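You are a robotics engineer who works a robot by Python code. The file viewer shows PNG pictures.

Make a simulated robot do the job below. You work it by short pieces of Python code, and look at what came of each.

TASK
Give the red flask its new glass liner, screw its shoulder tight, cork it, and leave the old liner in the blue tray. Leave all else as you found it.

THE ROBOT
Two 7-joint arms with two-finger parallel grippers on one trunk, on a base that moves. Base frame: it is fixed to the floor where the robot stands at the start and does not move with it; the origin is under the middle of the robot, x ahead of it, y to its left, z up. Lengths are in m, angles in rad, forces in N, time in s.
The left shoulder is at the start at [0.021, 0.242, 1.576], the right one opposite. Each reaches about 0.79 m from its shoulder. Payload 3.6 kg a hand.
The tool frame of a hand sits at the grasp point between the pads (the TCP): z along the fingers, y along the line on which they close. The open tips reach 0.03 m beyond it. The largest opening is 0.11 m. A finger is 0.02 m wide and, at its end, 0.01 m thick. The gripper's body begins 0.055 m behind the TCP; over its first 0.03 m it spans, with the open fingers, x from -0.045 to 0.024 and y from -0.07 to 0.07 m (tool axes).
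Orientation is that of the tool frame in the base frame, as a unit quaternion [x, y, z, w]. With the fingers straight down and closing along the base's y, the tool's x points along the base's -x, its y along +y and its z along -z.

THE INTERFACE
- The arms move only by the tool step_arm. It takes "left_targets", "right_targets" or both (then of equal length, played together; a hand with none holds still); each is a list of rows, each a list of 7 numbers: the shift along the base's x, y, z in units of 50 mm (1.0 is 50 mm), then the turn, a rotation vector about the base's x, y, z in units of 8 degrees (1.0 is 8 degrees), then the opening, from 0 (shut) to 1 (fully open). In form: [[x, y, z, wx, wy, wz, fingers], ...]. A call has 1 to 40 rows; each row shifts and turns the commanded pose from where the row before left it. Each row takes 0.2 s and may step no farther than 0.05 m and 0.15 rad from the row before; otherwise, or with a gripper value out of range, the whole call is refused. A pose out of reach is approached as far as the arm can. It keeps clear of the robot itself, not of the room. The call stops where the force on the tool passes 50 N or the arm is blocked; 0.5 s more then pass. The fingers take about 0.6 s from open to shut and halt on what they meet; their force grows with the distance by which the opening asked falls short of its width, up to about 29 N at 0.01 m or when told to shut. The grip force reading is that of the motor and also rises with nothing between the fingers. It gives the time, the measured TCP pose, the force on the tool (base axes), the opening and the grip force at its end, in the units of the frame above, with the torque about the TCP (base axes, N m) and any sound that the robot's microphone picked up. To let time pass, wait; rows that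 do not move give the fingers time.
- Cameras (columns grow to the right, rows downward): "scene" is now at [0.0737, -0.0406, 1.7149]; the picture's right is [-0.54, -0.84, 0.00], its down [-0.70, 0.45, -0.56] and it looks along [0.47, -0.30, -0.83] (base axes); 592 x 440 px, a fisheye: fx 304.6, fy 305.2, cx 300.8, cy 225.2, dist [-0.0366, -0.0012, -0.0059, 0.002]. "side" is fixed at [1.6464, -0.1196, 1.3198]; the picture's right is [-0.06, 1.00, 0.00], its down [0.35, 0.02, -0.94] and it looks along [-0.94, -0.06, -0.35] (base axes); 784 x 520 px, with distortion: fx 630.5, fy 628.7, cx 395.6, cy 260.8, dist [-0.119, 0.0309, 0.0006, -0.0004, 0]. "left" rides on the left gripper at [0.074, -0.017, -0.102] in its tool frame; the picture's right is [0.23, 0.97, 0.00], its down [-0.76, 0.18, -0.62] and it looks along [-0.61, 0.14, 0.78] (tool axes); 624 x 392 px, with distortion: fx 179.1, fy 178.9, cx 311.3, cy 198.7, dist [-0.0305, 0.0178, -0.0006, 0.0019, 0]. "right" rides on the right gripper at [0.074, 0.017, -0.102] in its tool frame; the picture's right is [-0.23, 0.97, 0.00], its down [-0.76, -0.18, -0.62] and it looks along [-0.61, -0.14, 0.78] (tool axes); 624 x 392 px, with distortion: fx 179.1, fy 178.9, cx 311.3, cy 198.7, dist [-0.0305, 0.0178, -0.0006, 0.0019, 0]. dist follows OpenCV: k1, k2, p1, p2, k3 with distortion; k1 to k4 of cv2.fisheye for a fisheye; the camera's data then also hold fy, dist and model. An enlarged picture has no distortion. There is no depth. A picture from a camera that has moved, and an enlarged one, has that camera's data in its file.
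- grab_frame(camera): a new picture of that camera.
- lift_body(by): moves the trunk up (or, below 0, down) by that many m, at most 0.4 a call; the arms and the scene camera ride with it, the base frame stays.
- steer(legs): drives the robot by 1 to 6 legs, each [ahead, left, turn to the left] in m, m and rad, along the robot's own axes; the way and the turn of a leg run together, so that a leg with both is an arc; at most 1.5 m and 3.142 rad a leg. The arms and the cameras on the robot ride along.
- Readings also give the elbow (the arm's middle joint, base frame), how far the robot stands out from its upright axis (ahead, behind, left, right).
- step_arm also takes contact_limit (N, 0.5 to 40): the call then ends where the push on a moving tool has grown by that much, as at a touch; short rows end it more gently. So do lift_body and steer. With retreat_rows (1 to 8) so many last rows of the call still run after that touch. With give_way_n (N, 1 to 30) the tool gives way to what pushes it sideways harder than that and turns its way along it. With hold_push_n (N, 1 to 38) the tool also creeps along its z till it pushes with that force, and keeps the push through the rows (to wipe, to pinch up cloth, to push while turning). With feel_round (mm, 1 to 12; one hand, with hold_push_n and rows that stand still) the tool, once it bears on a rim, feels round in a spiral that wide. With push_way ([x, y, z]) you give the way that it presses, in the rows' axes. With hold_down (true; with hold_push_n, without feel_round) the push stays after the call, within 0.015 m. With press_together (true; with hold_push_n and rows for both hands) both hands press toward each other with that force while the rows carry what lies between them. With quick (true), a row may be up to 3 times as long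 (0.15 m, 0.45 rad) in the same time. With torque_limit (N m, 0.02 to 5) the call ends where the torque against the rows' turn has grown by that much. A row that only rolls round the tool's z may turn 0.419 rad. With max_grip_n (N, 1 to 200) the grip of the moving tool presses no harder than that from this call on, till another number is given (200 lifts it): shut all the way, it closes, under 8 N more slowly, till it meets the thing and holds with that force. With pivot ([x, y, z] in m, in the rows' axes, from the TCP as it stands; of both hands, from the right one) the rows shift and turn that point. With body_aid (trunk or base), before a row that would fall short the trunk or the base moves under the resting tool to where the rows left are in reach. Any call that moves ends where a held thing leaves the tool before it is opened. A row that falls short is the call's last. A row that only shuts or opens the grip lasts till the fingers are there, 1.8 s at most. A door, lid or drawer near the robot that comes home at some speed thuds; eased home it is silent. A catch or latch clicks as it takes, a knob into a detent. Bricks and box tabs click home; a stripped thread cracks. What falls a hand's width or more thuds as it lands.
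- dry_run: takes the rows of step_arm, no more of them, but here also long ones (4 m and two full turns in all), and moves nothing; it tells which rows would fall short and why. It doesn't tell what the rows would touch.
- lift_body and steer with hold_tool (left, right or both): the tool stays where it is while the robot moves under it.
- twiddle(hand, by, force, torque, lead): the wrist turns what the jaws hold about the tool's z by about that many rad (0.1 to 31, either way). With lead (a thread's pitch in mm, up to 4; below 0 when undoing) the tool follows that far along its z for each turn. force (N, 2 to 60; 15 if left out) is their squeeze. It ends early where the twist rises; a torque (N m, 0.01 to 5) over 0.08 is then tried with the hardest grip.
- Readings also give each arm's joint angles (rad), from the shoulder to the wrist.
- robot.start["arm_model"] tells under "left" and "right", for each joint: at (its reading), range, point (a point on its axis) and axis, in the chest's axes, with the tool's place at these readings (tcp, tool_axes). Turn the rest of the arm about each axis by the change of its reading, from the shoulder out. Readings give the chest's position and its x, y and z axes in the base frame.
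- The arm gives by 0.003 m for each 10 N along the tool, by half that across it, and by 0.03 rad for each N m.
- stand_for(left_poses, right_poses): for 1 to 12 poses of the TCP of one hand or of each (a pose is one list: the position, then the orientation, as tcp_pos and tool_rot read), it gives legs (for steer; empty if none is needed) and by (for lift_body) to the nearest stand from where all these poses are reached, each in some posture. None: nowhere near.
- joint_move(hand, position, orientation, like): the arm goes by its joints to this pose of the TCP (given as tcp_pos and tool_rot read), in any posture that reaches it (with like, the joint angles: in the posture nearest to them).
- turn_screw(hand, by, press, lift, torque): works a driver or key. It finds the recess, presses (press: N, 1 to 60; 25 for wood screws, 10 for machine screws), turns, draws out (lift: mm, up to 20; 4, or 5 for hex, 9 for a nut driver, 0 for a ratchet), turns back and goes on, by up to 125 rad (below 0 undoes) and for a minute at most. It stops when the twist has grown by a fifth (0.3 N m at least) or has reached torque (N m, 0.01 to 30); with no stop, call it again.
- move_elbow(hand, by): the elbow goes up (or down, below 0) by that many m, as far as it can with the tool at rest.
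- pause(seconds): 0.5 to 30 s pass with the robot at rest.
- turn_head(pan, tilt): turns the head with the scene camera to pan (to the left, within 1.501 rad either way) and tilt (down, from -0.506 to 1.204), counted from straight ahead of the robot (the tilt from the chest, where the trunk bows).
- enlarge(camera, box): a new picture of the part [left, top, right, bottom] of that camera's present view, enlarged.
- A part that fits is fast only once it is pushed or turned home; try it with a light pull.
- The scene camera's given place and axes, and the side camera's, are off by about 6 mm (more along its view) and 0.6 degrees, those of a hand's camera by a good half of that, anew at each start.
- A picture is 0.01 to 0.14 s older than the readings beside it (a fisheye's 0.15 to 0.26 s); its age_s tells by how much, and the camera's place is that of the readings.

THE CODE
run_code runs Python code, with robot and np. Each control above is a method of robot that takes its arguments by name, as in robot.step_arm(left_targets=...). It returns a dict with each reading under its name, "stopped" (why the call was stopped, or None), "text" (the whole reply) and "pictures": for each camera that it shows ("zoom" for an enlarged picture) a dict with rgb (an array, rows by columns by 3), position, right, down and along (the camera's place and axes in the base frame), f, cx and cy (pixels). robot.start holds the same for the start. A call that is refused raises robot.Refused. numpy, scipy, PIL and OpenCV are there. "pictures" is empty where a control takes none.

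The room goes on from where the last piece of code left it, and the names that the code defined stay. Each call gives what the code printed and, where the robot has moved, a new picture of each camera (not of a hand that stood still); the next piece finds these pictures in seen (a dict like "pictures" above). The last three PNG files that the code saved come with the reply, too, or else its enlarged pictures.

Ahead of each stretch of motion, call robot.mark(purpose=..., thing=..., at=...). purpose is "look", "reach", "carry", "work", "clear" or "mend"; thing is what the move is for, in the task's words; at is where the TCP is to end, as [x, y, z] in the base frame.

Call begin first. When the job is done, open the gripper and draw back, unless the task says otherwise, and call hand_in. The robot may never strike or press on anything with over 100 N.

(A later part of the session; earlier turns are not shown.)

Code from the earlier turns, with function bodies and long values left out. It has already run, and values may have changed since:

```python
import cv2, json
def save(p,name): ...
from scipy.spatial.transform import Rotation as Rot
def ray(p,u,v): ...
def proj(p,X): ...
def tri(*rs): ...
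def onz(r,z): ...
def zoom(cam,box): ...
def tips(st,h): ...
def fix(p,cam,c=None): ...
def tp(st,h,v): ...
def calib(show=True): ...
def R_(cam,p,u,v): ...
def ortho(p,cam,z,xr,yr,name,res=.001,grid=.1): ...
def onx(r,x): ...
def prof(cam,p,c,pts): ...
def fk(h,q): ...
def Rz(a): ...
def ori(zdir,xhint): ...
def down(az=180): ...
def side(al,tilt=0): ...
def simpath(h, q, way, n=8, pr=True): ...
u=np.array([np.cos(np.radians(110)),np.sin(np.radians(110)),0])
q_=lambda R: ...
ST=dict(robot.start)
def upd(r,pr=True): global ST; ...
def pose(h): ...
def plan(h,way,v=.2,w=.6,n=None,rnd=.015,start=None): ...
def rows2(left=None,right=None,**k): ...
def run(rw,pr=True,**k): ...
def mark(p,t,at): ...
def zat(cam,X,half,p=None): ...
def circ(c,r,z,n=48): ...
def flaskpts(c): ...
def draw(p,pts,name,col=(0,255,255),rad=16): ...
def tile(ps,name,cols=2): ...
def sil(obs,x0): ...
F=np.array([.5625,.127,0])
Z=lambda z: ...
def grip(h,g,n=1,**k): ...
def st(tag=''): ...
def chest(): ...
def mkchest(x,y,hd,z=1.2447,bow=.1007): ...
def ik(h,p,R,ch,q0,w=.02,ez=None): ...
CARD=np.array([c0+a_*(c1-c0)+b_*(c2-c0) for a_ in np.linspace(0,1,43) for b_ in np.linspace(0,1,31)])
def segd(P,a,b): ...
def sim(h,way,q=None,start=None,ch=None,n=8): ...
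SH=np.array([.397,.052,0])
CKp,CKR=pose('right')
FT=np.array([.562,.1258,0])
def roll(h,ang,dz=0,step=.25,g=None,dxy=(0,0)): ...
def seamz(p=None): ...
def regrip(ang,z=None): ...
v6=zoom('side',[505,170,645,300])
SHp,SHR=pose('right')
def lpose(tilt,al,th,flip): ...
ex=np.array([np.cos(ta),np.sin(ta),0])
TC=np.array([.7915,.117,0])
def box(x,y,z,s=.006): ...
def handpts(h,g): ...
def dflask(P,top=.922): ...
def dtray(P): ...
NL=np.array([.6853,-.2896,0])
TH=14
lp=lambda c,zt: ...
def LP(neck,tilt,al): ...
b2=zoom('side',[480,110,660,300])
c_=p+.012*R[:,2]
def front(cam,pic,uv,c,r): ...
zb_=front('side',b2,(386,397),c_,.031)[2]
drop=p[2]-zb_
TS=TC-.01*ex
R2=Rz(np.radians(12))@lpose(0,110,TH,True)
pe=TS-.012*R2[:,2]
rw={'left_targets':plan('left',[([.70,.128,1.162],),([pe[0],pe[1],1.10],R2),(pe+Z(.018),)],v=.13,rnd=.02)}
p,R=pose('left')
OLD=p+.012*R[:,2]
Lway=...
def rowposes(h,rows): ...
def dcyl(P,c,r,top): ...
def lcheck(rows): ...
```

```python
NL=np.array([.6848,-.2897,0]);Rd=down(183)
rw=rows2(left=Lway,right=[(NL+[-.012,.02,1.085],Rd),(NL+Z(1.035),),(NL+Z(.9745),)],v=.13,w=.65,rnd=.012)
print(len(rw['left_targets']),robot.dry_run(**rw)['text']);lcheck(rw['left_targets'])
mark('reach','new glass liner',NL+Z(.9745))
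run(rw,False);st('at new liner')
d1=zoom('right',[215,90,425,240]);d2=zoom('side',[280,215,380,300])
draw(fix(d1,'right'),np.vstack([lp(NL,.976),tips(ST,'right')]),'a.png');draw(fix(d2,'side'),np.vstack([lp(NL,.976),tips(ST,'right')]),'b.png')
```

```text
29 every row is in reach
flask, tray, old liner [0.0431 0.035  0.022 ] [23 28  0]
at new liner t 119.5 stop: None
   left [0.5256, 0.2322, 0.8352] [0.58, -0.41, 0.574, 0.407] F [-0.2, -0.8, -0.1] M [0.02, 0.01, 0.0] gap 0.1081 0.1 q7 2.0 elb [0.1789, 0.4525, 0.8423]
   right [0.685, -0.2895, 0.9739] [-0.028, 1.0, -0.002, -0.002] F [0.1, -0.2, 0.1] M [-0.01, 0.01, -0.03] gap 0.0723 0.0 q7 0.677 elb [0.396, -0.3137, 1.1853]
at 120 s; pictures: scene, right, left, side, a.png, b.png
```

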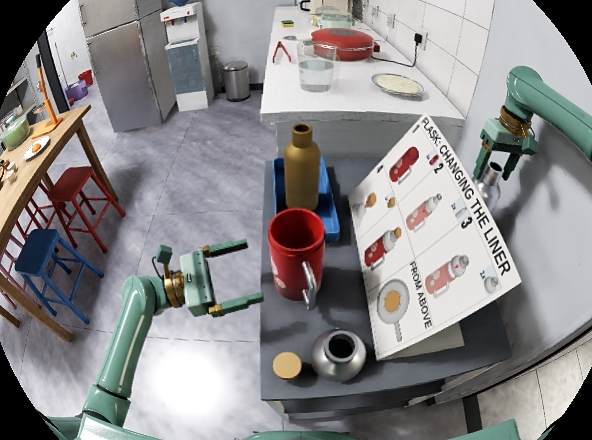

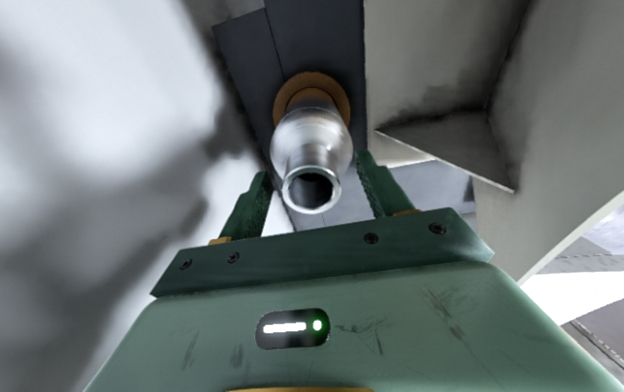

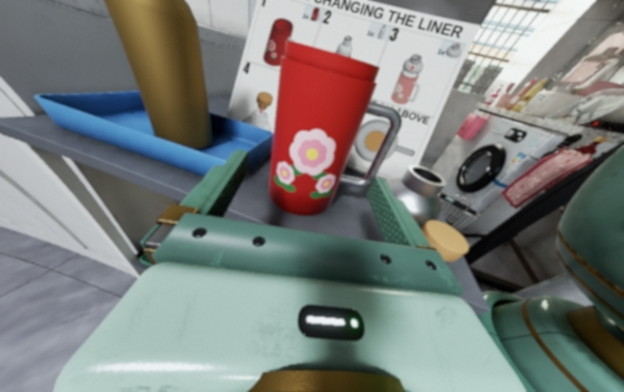

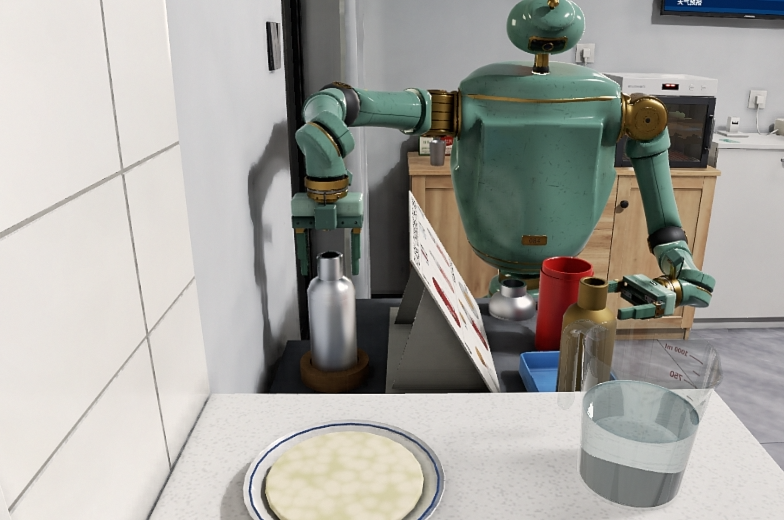

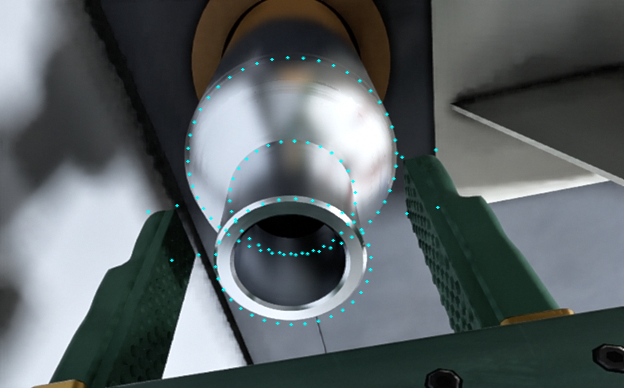

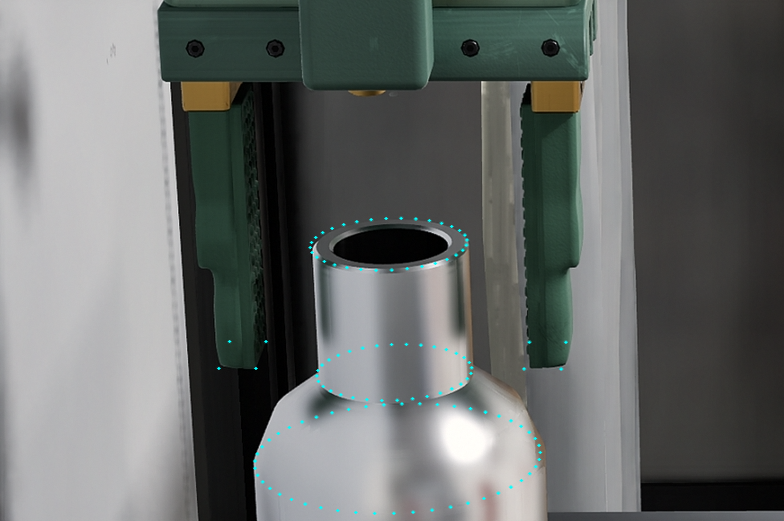

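```python
P8=dict(seen);S8=dict(ST)
d3=zoom('left',[220,20,420,225]);d4=zat('scene',F+Z(.9),42,P8['scene'])
mark('reach','new glass liner',NL+Z(.974))
run({'right_targets':[[0,0,0,0,0,0,g] for g in(.55,.47,.42)]},False)
grip('right',0,max_grip_n=22);st('shut')
NLg=pose('right');p=NLg[0]
mark('carry','new glass liner',[.65,-.248,1.05])
run({'right_targets':plan('right',[(p+Z(.048),),([.65,-.248,1.05],)],v=.07,rnd=.006)+[[0]*7]*2},False);st('lifted')
if not ST['stopped'] and ST['right_finger_gap']>.035:
    mark('carry','new glass liner',[.65,-.248,1.15])
    upd(robot.lift_body(by=.10,hold_tool='left'),False);st('trunk')
draw(fix(d3,'left'),np.vstack([circ(FT,.0453,.922),circ(FT,.0475,.906),circ(FT,.0475,.756)]),'a.png');draw(fix(d4,'scene'),np.vstack([circ(FT,.0453,.922),circ(FT,.042,.92)]),'b.png')
```

```text
shut t 121.6 stop: None
   left [0.5256, 0.2324, 0.8353] [0.58, -0.409, 0.576, 0.406] F [-0.3, 0.8, 0.5] M [-0.03, 0.01, 0.01] gap 0.1081 0.1 q7 1.998 elb [0.1778, 0.4536, 0.8426]
   right [0.6845, -0.2881, 0.9744] [-0.025, 1.0, 0.0, 0.0] F [0.2, 0.0, 0.9] M [-0.02, -0.05, 0.05] gap 0.0418 20.5 q7 0.682 elb [0.3951, -0.3156, 1.1882]
lifted t 124.1 stop: None
   left [0.5259, 0.2321, 0.8352] [0.58, -0.41, 0.575, 0.406] F [-0.1, 0.2, 0.3] M [-0.02, 0.03, 0.0] gap 0.1081 0.1 q7 2.0 elb [0.1744, 0.4553, 0.8451]
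   right [0.651, -0.2492, 1.0498] [-0.025, 1.0, 0.001, 0.0] F [-0.2, -0.8, -2.9] M [-0.01, -0.02, -0.02] gap 0.0418 20.8 q7 0.925 elb [0.3683, -0.3267, 1.231]
trunk t 126.3 stop: None
   left [0.526, 0.2315, 0.8343] [0.58, -0.41, 0.575, 0.406] F [0.1, 0.2, 0.2] M [0.01, 0.0, -0.03] gap 0.1081 0.0 q7 1.682 elb [0.1927, 0.4182, 0.9412]
   right [0.6501, -0.2496, 1.149] [-0.026, 1.0, 0.001, -0.002] F [-0.9, 0.2, -3.2] M [0.04, 0.01, 0.02] gap 0.0418 21.0 q7 0.99 elb [0.3692, -0.3082, 1.2946]
at 126 s; pictures: scene, right, left, side, a.png, b.png
```

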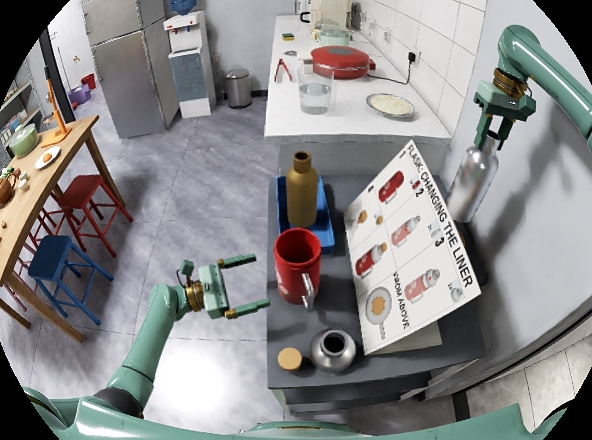

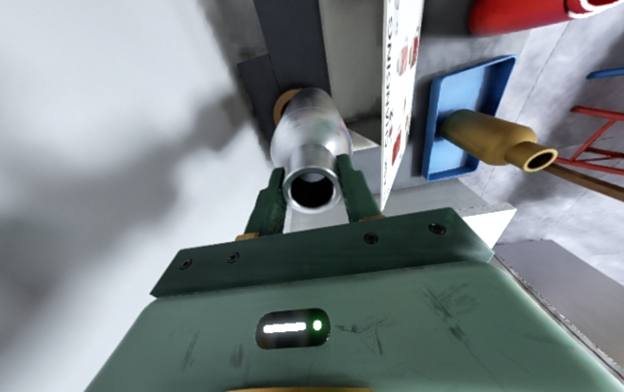

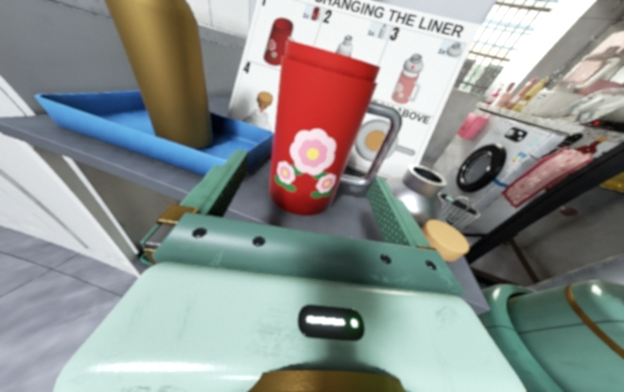

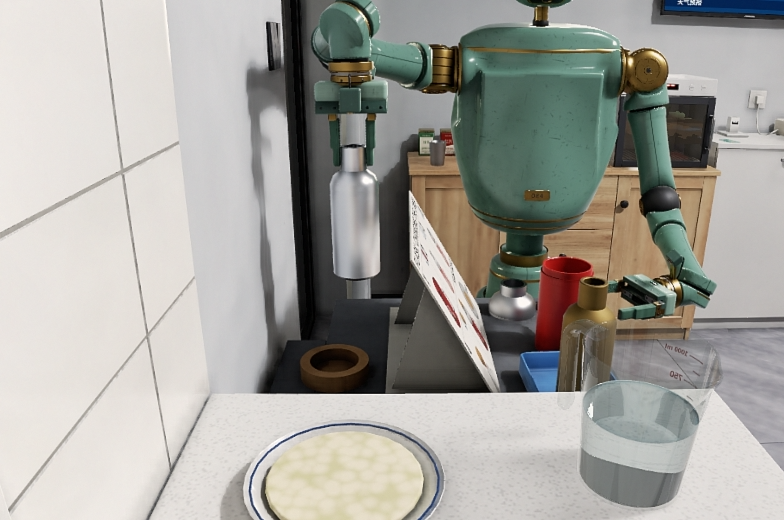

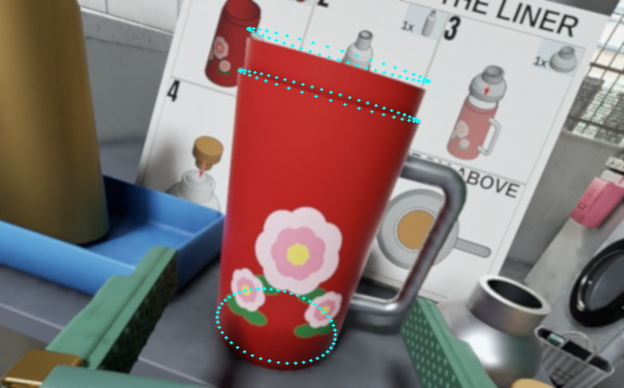

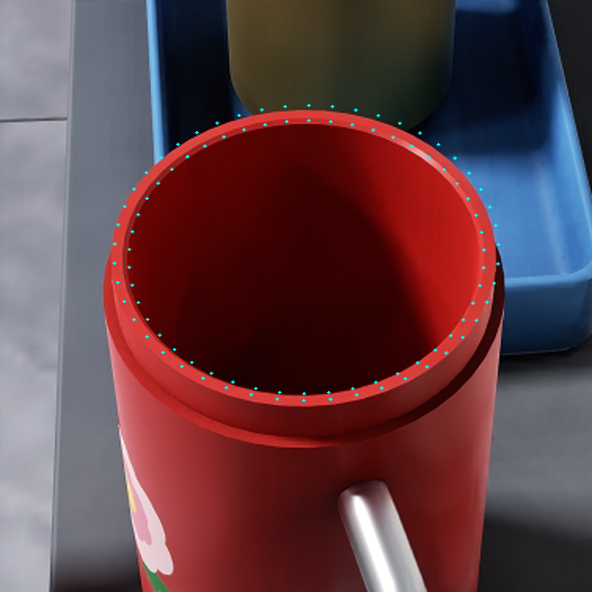

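```python
FT=np.array([.5618,.1263,0]);Lg=FT+.008*u+Z(.832)
rr=plan('right',[([.605,-.245,1.262],Rd),([.585,-.09,1.262],),(FT+Z(1.19),),(FT+Z(1.153),)],v=.13,rnd=.016)
ll=plan('left',[(FT+.09*u+Z(.832),side(110),1),(Lg,)],v=.07,rnd=0)
ll=ll+[[0,0,0,0,0,0,1]]*2+[[0,0,0,0,0,0,g] for g in(.95,.9,.86,.8)];ll+=[[0,0,0,0,0,0,0]]*(len(rr)-len(ll))
LPTS=np.vstack([circ((0,0),.039,z) for z in np.arange(-.219,-.05,.01)])
from scipy.spatial import cKDTree
KD=cKDTree(CARD);print('card clearance',min(KD.query(LPTS+p)[0].min() for p,R,g in rowposes('right',rr)))
rw=dict(left_targets=ll,right_targets=rr);t=robot.dry_run(**rw)['text'];print(len(rr),t)
if 'every row is in reach' in t:
    mark('carry','new glass liner',FT+Z(1.153))
    run(rw,False);st('over mouth')
    e1=zoom('side',[510,200,630,300]);e2=zat('scene',FT+Z(.95),45)
    pts=np.vstack([circ(FT,.0453,.9205),circ(FT,.039,pose('right')[0][2]-.212)])
    draw(fix(e1,'side'),pts,'a.png');draw(fix(e2,'scene'),pts,'b.png')
```

```text
card clearance 0.02802582307906232
23 every row is in reach
over mouth t 131.3 stop: None
   left [0.5599, 0.1328, 0.8335] [0.578, -0.405, 0.581, 0.406] F [0.5, 1.4, 2.6] M [-0.16, -0.13, 0.05] gap 0.0954 29.0 q7 1.56 elb [0.2326, 0.3549, 0.9493]
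   right [0.5615, 0.1274, 1.1545] [-0.025, 1.0, 0.001, 0.003] F [-0.7, -0.9, -3.0] M [-0.02, -0.01, 0.05] gap 0.0418 20.5 q7 1.705 elb [0.4211, -0.1262, 1.3386]
at 131 s; pictures: scene, right, left, side, a.png, b.png
```

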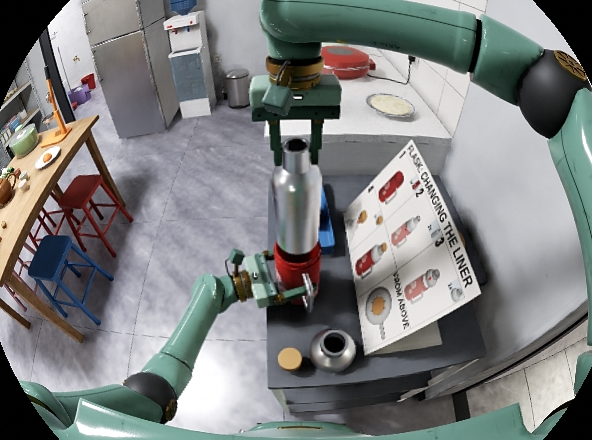

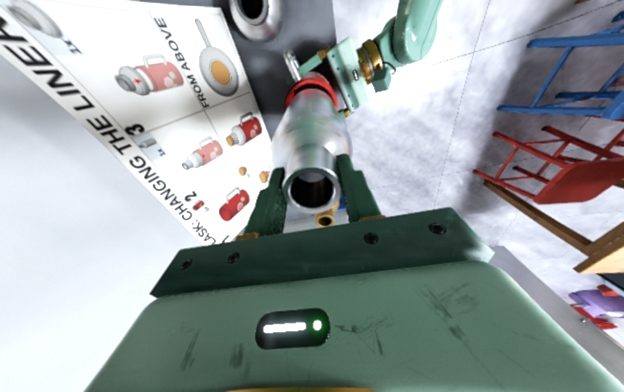

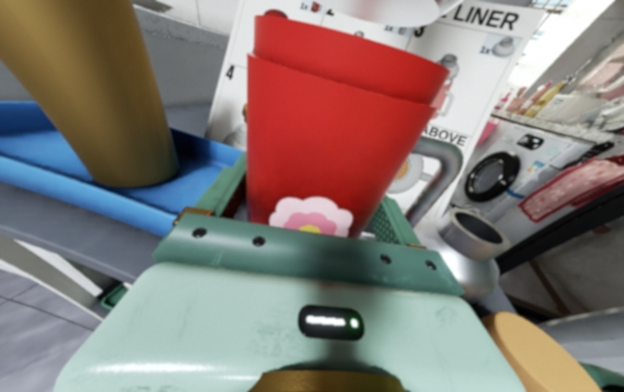

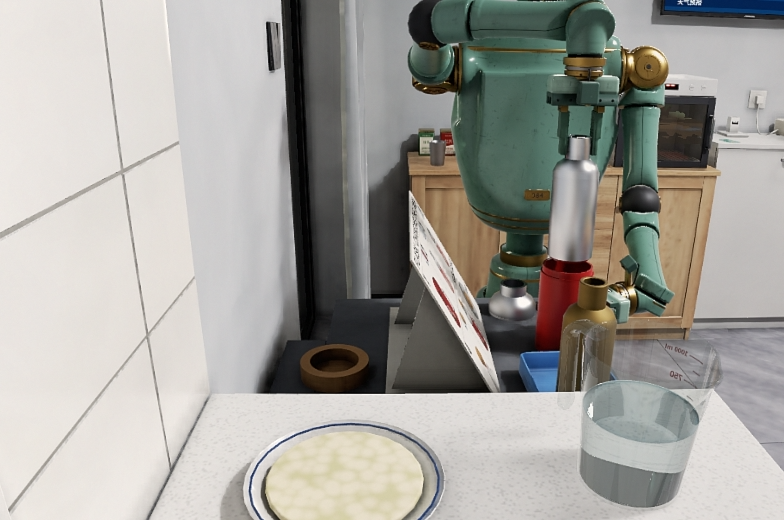

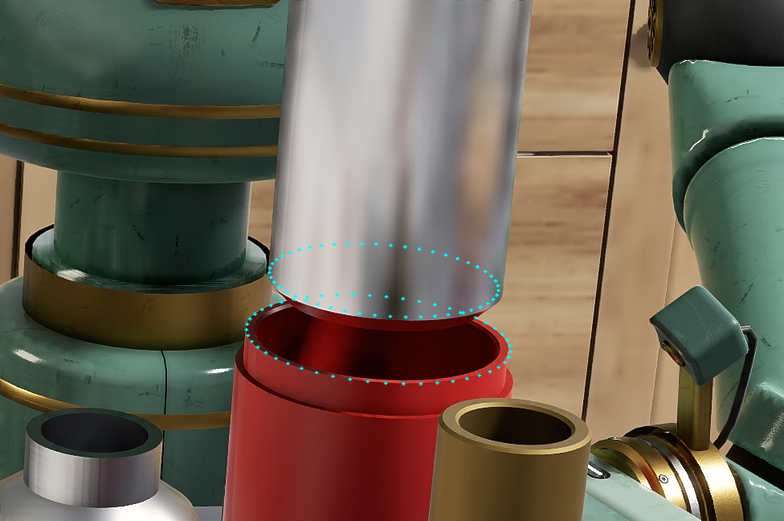

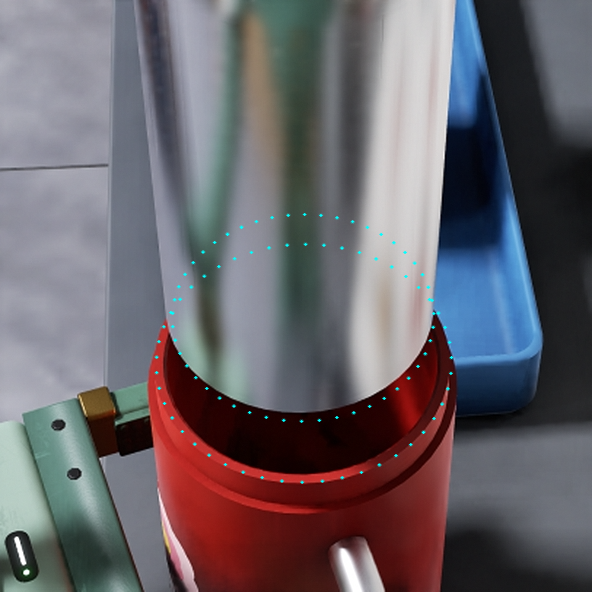

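```python
Ri=Rot.from_rotvec([0,.008,0]).as_matrix()@Rd
mark('carry','new glass liner',FT+Z(.978))
rr=plan('right',[([.5613,.1258,1.146],Ri),([.5613,.1258,.973],)],v=.025,rnd=0,n=40)
run({'right_targets':rr},False,contact_limit=4);st('in')
e1=zoom('side',[510,200,630,300]);e3=zoom('right',[215,70,425,220])
```

```text
in t 139.7 stop: stopped in row 40 (right hand): the force on the tool changed by as much as was asked; the commanded pose now lies on the row's line, as far along as the tool got
   left [0.5594, 0.1328, 0.8335] [0.578, -0.405, 0.58, 0.407] F [-0.6, -0.6, 2.6] M [-0.11, 0.02, -0.07] gap 0.0954 28.8 q7 1.559 elb [0.2326, 0.3549, 0.9493]
   right [0.5632, 0.1266, 0.9776] [-0.025, 1.0, -0.001, -0.007] F [-0.6, 1.2, -2.6] M [0.15, -0.05, -0.02] gap 0.0418 20.7 q7 1.618 elb [0.4335, -0.1234, 1.2338]
   > stopped in row 40 (right hand): the force on the tool changed by as much as was asked; the commanded pose now lies on the row's line, as far along as the tool got
at 140 s; pictures: scene, right, left, side, 167_zoom.png, 168_zoom.png
```

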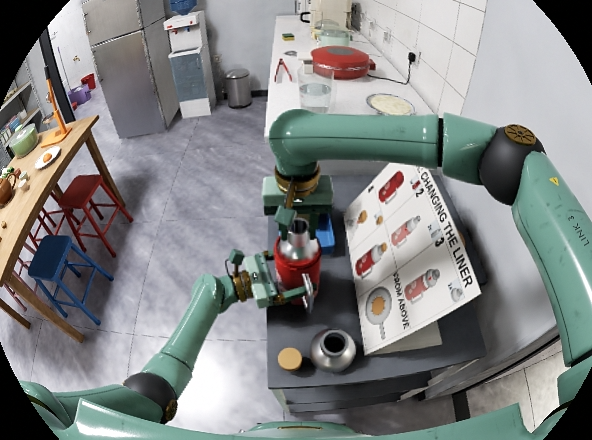

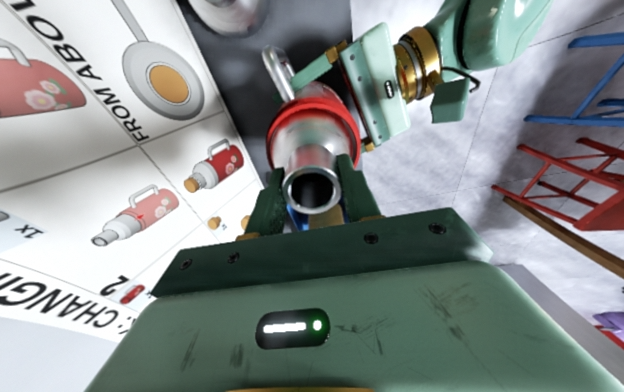

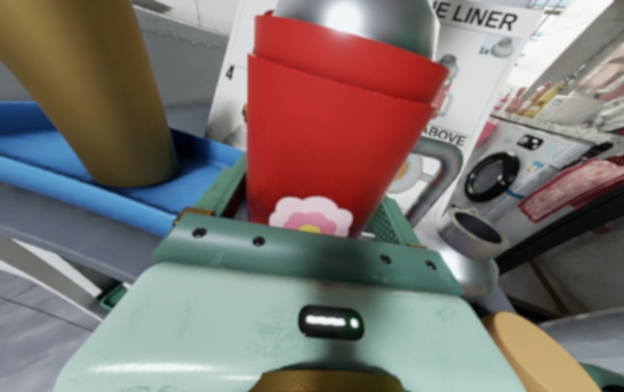

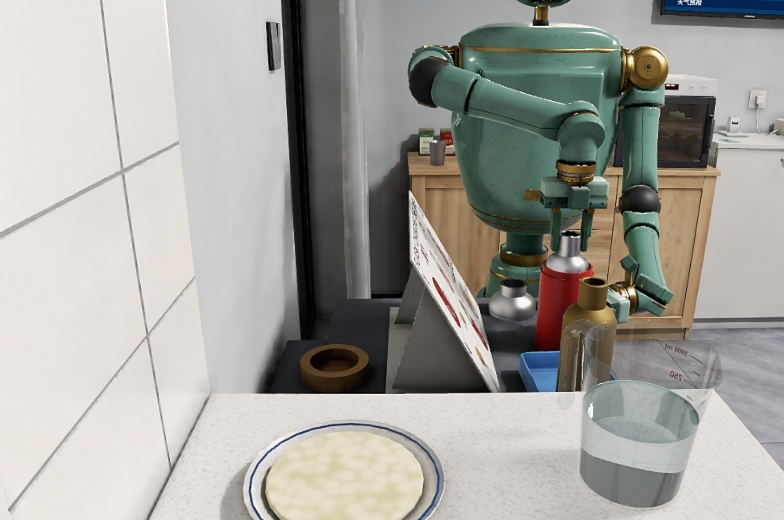

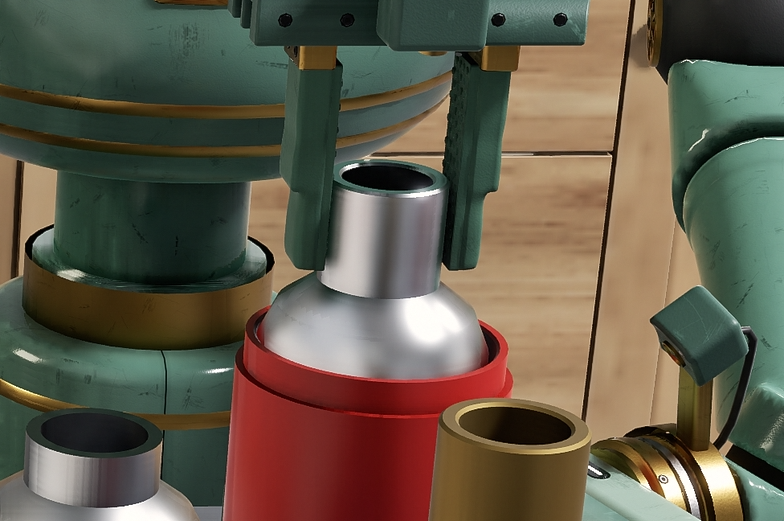

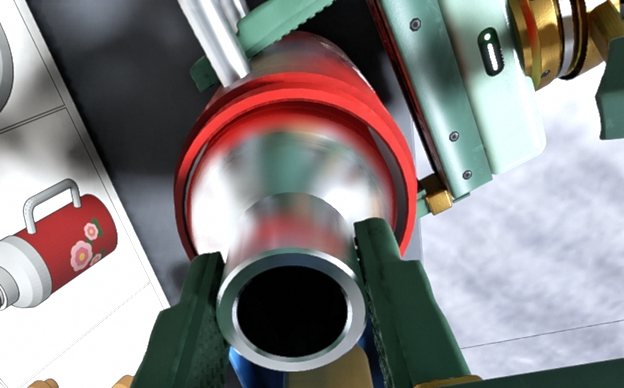

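```python
mark('clear','new glass liner',FT+Z(.978))
run({'right_targets':[[-.02,-.004,-.006,0,0,0,0]]+[[0,0,0,0,0,0,g] for g in(.42,.55,.68)]},False,max_grip_n=200);st('open')
p,R=pose('right');Rs=down(-120);SHg=np.array([SHp[0],SHp[1],.828])
Rway=[(p+Z(.062),Rd),(SH+[.04,.01,1.03],down(-135)),(SHg+Z(.1),Rs),(SHg,Rs)]
sim('right',Rway)
f1=zat('scene',SH+Z(.79),45);draw(fix(f1,'scene'),np.vstack([circ(SHp,.028,.8185),circ(SHp,.0505,.751),circ(CKp,.0245,.7875)]),'a.png')
```

```text
open t 141.0 stop: None
   left [0.5594, 0.1328, 0.8335] [0.578, -0.405, 0.581, 0.407] F [-0.9, 0.3, 2.2] M [-0.15, -0.13, -0.01] gap 0.0954 28.5 q7 1.56 elb [0.2326, 0.3549, 0.9493]
   right [0.5605, 0.1248, 0.9777] [-0.025, 1.0, -0.003, -0.006] F [0.8, 0.2, 0.3] M [-0.01, -0.01, -0.01] gap 0.0748 0.0 q7 1.625 elb [0.4348, -0.1266, 1.2395]
right [0.56  0.125 1.04 ] q [ 1.79  0.12 -1.79  1.35  2.24 -1.68  1.66] err 0.000 card 0.229 ymin -0.131 elbow [ 0.433 -0.131  1.274]
right [0.437 0.062 1.03 ] q [ 1.75  0.42 -1.74  2.03  2.1  -1.7   1.34] err 0.000 card 0.237 ymin -0.223 elbow [ 0.417 -0.223  1.263]
right [0.398 0.052 0.928] q [ 1.49  0.44 -1.83  2.1   1.75 -1.64  1.16] err 0.000 card 0.151 ymin -0.229 elbow [ 0.409 -0.229  1.184]
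right [0.398 0.052 0.828] q [ 1.26  0.4  -1.89  1.9   1.48 -1.51  1.03] err 0.000 card 0.079 ymin -0.228 elbow [ 0.391 -0.22   1.117]
at 141 s; pictures: scene, right, side, a.png
```

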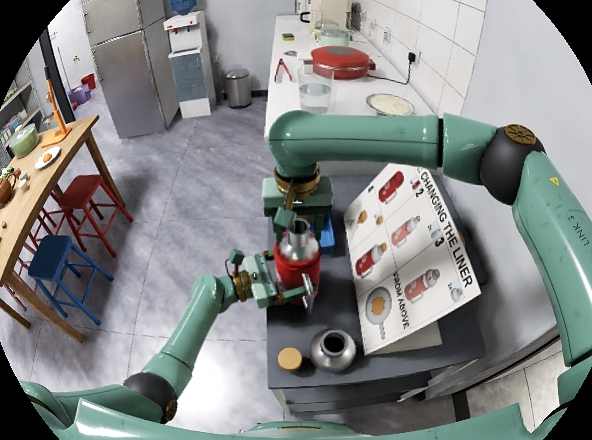

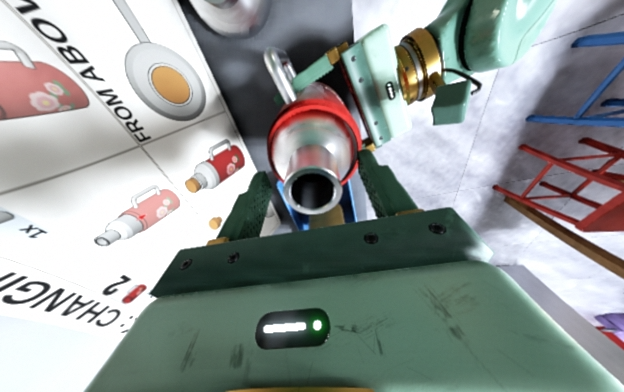

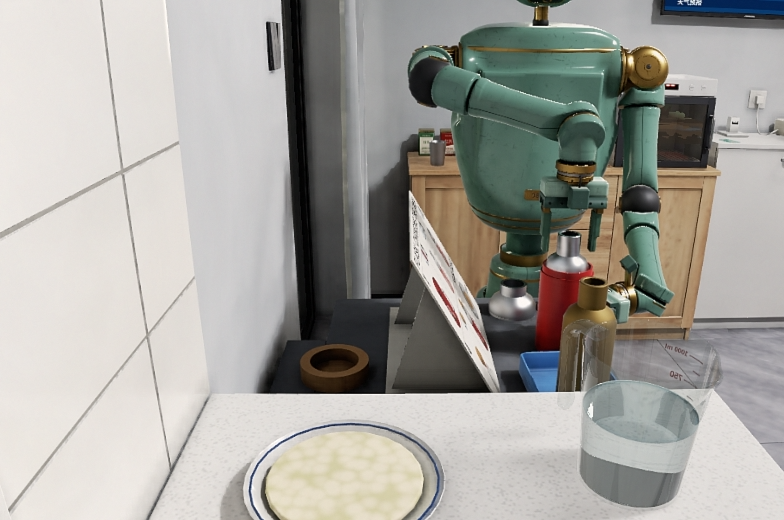

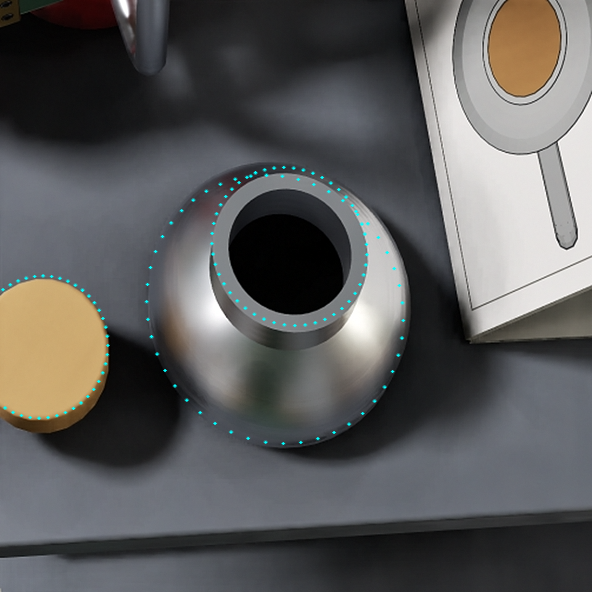

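```python
SHg=np.array([SHp[0]-.001,SHp[1],.8285])
mark('reach','shoulder',SHg)
upd(robot.move_elbow(hand='right',by=.06),False)
p,R=pose('right')
Rway=[(p+Z(.065),Rd),(SH+[.04,.01,1.035],down(-135)),(SHg+Z(.11),Rs),(SHg,Rs)]
sim('right',Rway)
assert ST['right_elbow'][2]>1.285
run({'right_targets':plan('right',Rway,v=.14,rnd=.012)},False);st('at shoulder')
g1=zoom('right',[215,70,425,220]);draw(fix(g1,'right'),np.vstack([circ(pose('right')[0],.028,.8185),circ(pose('right')[0],.0505,.77)]),'a.png')
g2=zat('scene',FT+Z(.95),42);g3=zoom('side',[510,200,630,300])
pts=np.vstack([circ(FT,.0453,.9205),circ(FT,.021,.9795,32)])
draw(fix(g2,'scene'),pts,'b.png');draw(fix(g3,'side'),pts,'c.png')
```

```text
right [0.56  0.125 1.042] q [ 2.03  0.04 -2.13  1.38  2.45 -1.36  1.46] err 0.000 card 0.283 ymin -0.107 elbow [ 0.422 -0.107  1.338]
right [0.437 0.062 1.035] q [ 2.08  0.33 -2.06  2.04  2.14 -1.29  1.14] err 0.000 card 0.290 ymin -0.197 elbow [ 0.408 -0.197  1.352]
right [0.397 0.052 0.938] q [ 1.85  0.3  -2.17  2.13  1.76 -1.2   1.09] err 0.000 card 0.214 ymin -0.196 elbow [ 0.427 -0.191  1.282]
right [0.397 0.052 0.828] q [ 1.57  0.25 -2.26  1.91  1.48 -1.11  1.08] err 0.000 card 0.139 ymin -0.189 elbow [ 0.429 -0.175  1.195]
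at shoulder t 146.7 stop: None
   left [0.5569, 0.1326, 0.8337] [0.578, -0.405, 0.58, 0.406] F [-0.7, 0.2, 2.9] M [-0.05, 0.02, -0.13] gap 0.0954 28.3 q7 1.566 elb [0.2304, 0.356, 0.9486]
   right [0.3969, 0.053, 0.8279] [-0.501, 0.865, -0.001, -0.001] F [0.5, 0.2, -0.3] M [-0.02, 0.01, -0.01] gap 0.0748 0.0 q7 1.066 elb [0.4257, -0.1824, 1.1846]
at 147 s; pictures: scene, right, side, a.png, b.png, c.png
```

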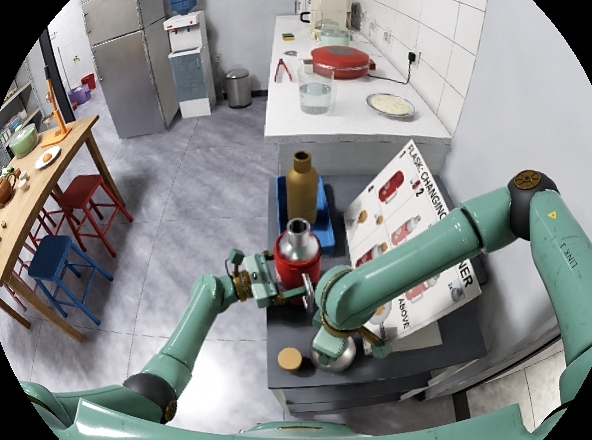

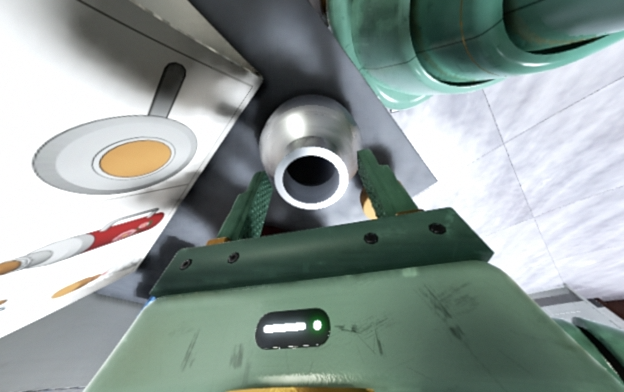

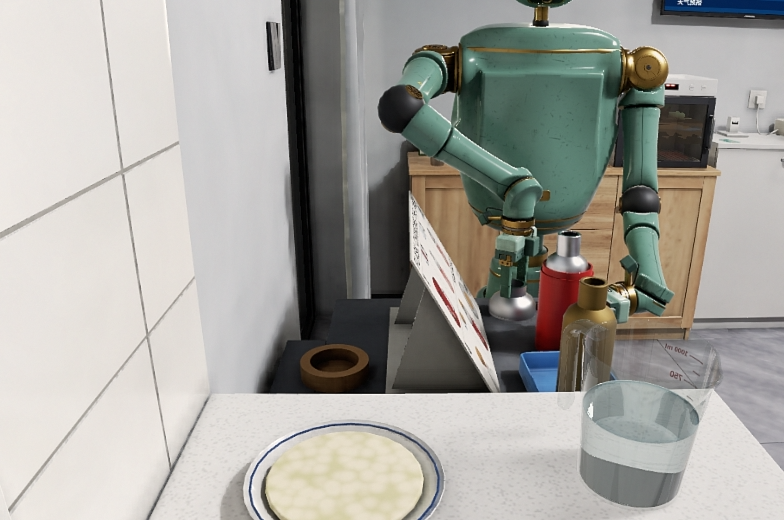

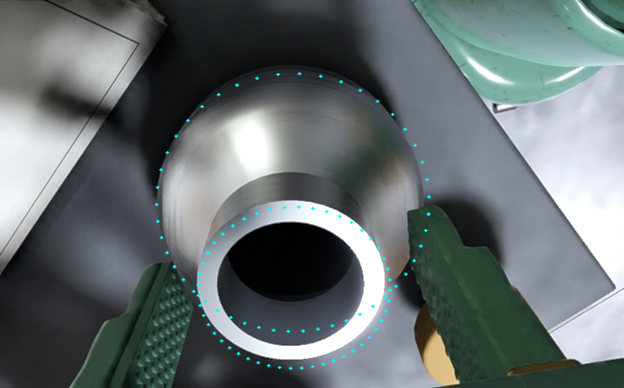

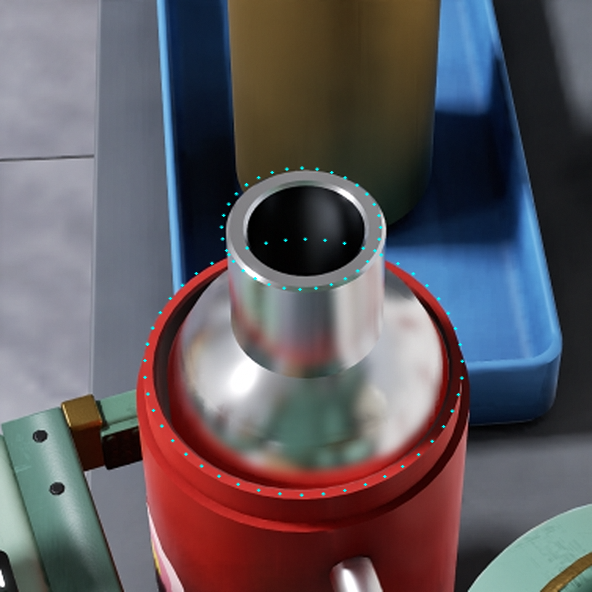

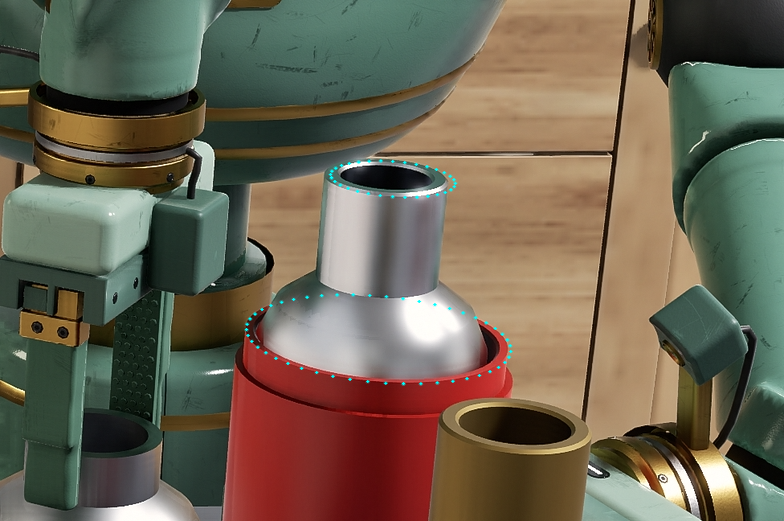

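```python
mark('reach','shoulder',SHg)
run({'right_targets':[[-.007,-.011,0,0,0,0,.6],[-.007,-.011,0,0,0,0,.54],[0,0,0,0,0,0,0]]},False);st('shut')
FT=np.array([.5600,.1255,0]);p,R=pose('right');SHoff=p[2]-.7505
Rway=[(p+Z(.08),Rs),(SH+Z(1.02),down(-105)),(FT+[-.125,-.055,1.078],down(-60)),(FT+[-.06,-.025,1.085],down(5)),(FT+Z(1.082),down(70)),(FT+Z(1.03),down(73))]
rw={'right_targets':plan('right',Rway,v=.14,w=.7,rnd=.01)};t=robot.dry_run(**rw)['text'];print(len(rw['right_targets']),t)
print([np.round([np.hypot(*(p[:2]-FT[:2])),p[2]-SHoff],3).tolist() for p,R,g in rowposes('right',rw['right_targets'])])
assert 'every row' in t and .05<ST['right_finger_gap']<.058
mark('carry','shoulder',FT+Z(1.03))
run(rw,False);st('over')
g2=zat('scene',FT+Z(.96),42);g3=zoom('side',[510,200,630,300]);g1=zoom('right',[215,70,425,220])
zb_=pose('right')[0][2]-SHoff;pts=np.vstack([circ(FT,.0453,.9205),circ(FT,.0505,zb_),circ(FT,.028,zb_+.068)])
draw(fix(g2,'scene'),pts,'b.png');draw(fix(g3,'side'),pts,'c.png');save(g1,'a.png')
```

```text
shut t 148.2 stop: None
   left [0.5569, 0.1325, 0.8337] [0.578, -0.405, 0.58, 0.406] F [-2.2, -0.3, 1.0] M [-0.12, -0.03, -0.07] gap 0.0954 27.9 q7 1.566 elb [0.2304, 0.356, 0.9486]
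   right [0.3978, 0.051, 0.8302] [-0.501, 0.865, 0.001, -0.002] F [-0.3, 0.3, 1.1] M [0.01, 0.07, 0.0] gap 0.0535 29.0 q7 1.058 elb [0.4235, -0.1856, 1.1859]
32 every row is in reach
[[0.178, 0.76], [0.178, 0.779], [0.178, 0.807], [0.179, 0.836], [0.179, 0.864], [0.179, 0.893], [0.179, 0.921], [0.176, 0.943], [0.169, 0.954], [0.161, 0.965], [0.153, 0.975], [0.146, 0.986], [0.138, 0.996], [0.129, 0.999], [0.12, 1.0], [0.112, 1.001], [0.103, 1.002], [0.094, 1.003], [0.085, 1.003], [0.076, 1.004], [0.067, 1.005], [0.058, 1.005], [0.05, 1.005], [0.042, 1.004], [0.034, 1.004], [0.026, 1.003], [0.018, 1.003], [0.01, 1.003], [0.002, 1.0], [0.0, 0.979], [0.0, 0.96], [0.0, 0.95]]
over t 154.9 stop: None
   left [0.5569, 0.1325, 0.8337] [0.578, -0.405, 0.581, 0.406] F [-1.4, -1.6, 3.5] M [0.08, 0.09, 0.0] gap 0.0954 28.4 q7 1.566 elb [0.2331, 0.3574, 0.949]
   right [0.56, 0.1262, 1.028] [0.804, 0.594, -0.002, 0.003] F [-0.1, -0.2, -0.9] M [0.04, 0.02, 0.0] gap 0.0535 29.7 q7 -2.456 elb [0.4297, -0.1289, 1.1782]
at 155 s; pictures: scene, right, side, b.png, c.png, a.png
```

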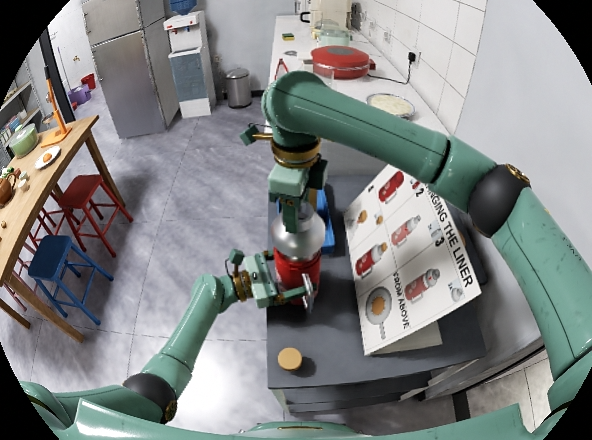

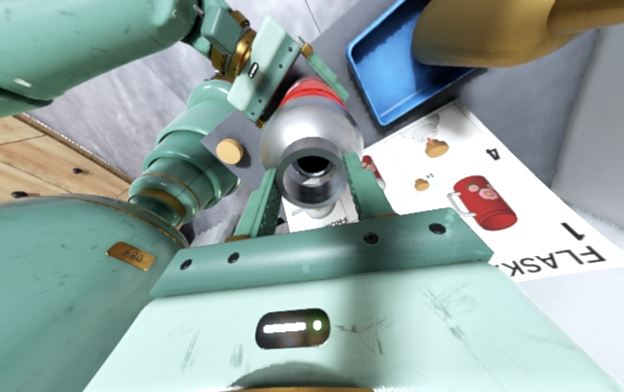

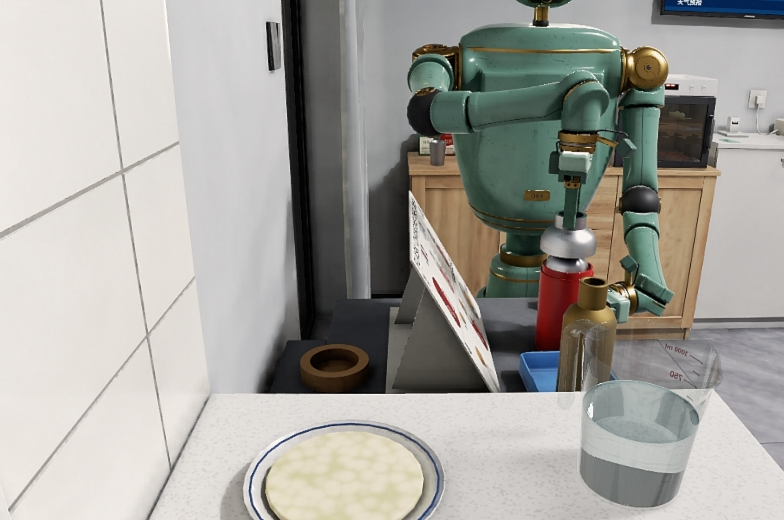

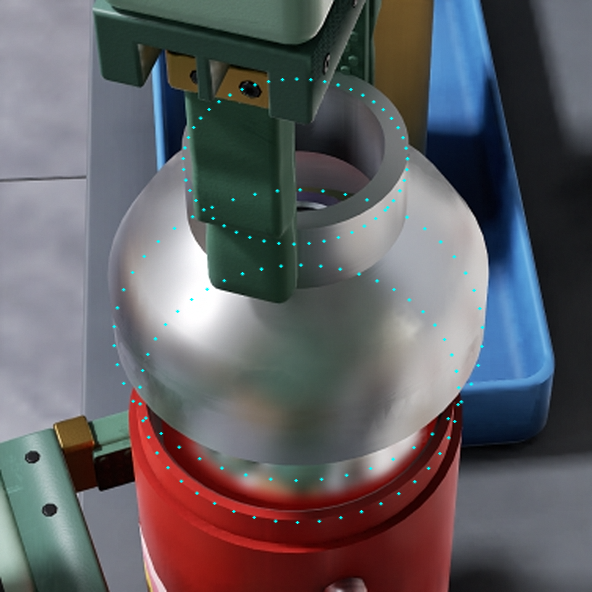

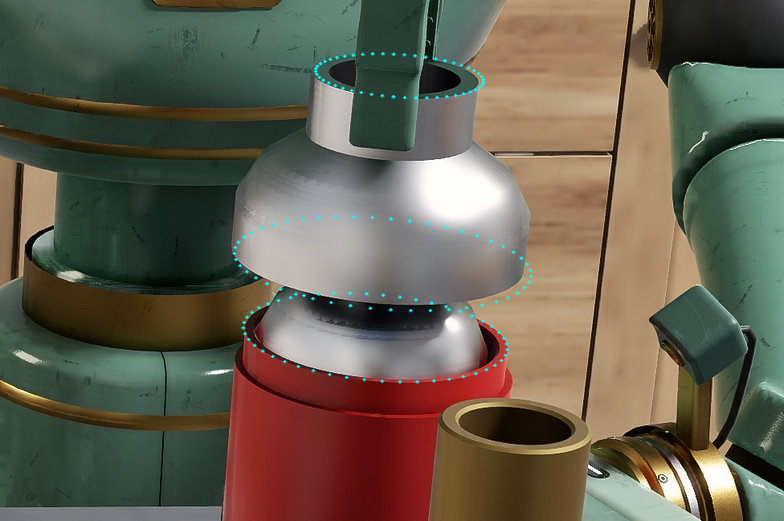

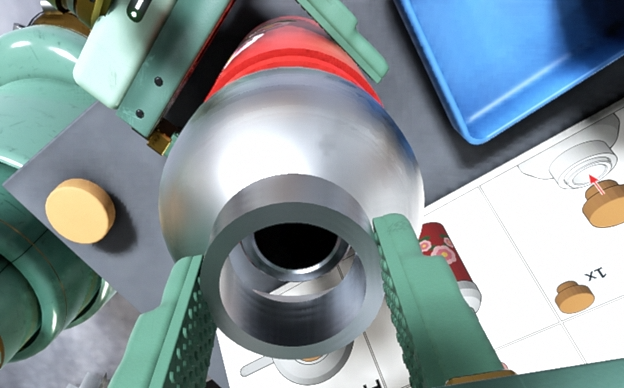

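```python
def big(p,box_,s=3):
    l,t,r_,b=box_;q=dict(p);im=np.asarray(p['rgb']).astype(np.uint8)[t:b,l:r_]
    q['rgb']=cv2.resize(im,None,fx=s,fy=s,interpolation=cv2.INTER_CUBIC);q['f']=p['f']*s;q['cx']=(p['cx']-l+.5)*s-.5;q['cy']=(p['cy']-t+.5)*s-.5
    if 'fy' in q:q['fy']=p['fy']*s
    return q
h1=big(g3,(220,40,550,420));h2=big(g2,(90,60,500,560),2)
save(h1,'a.png');save(h2,'b.png');save(big(v6,(240,40,510,450),3),'c.png')
```

```text
at 155 s; pictures: a.png, b.png, c.png
```

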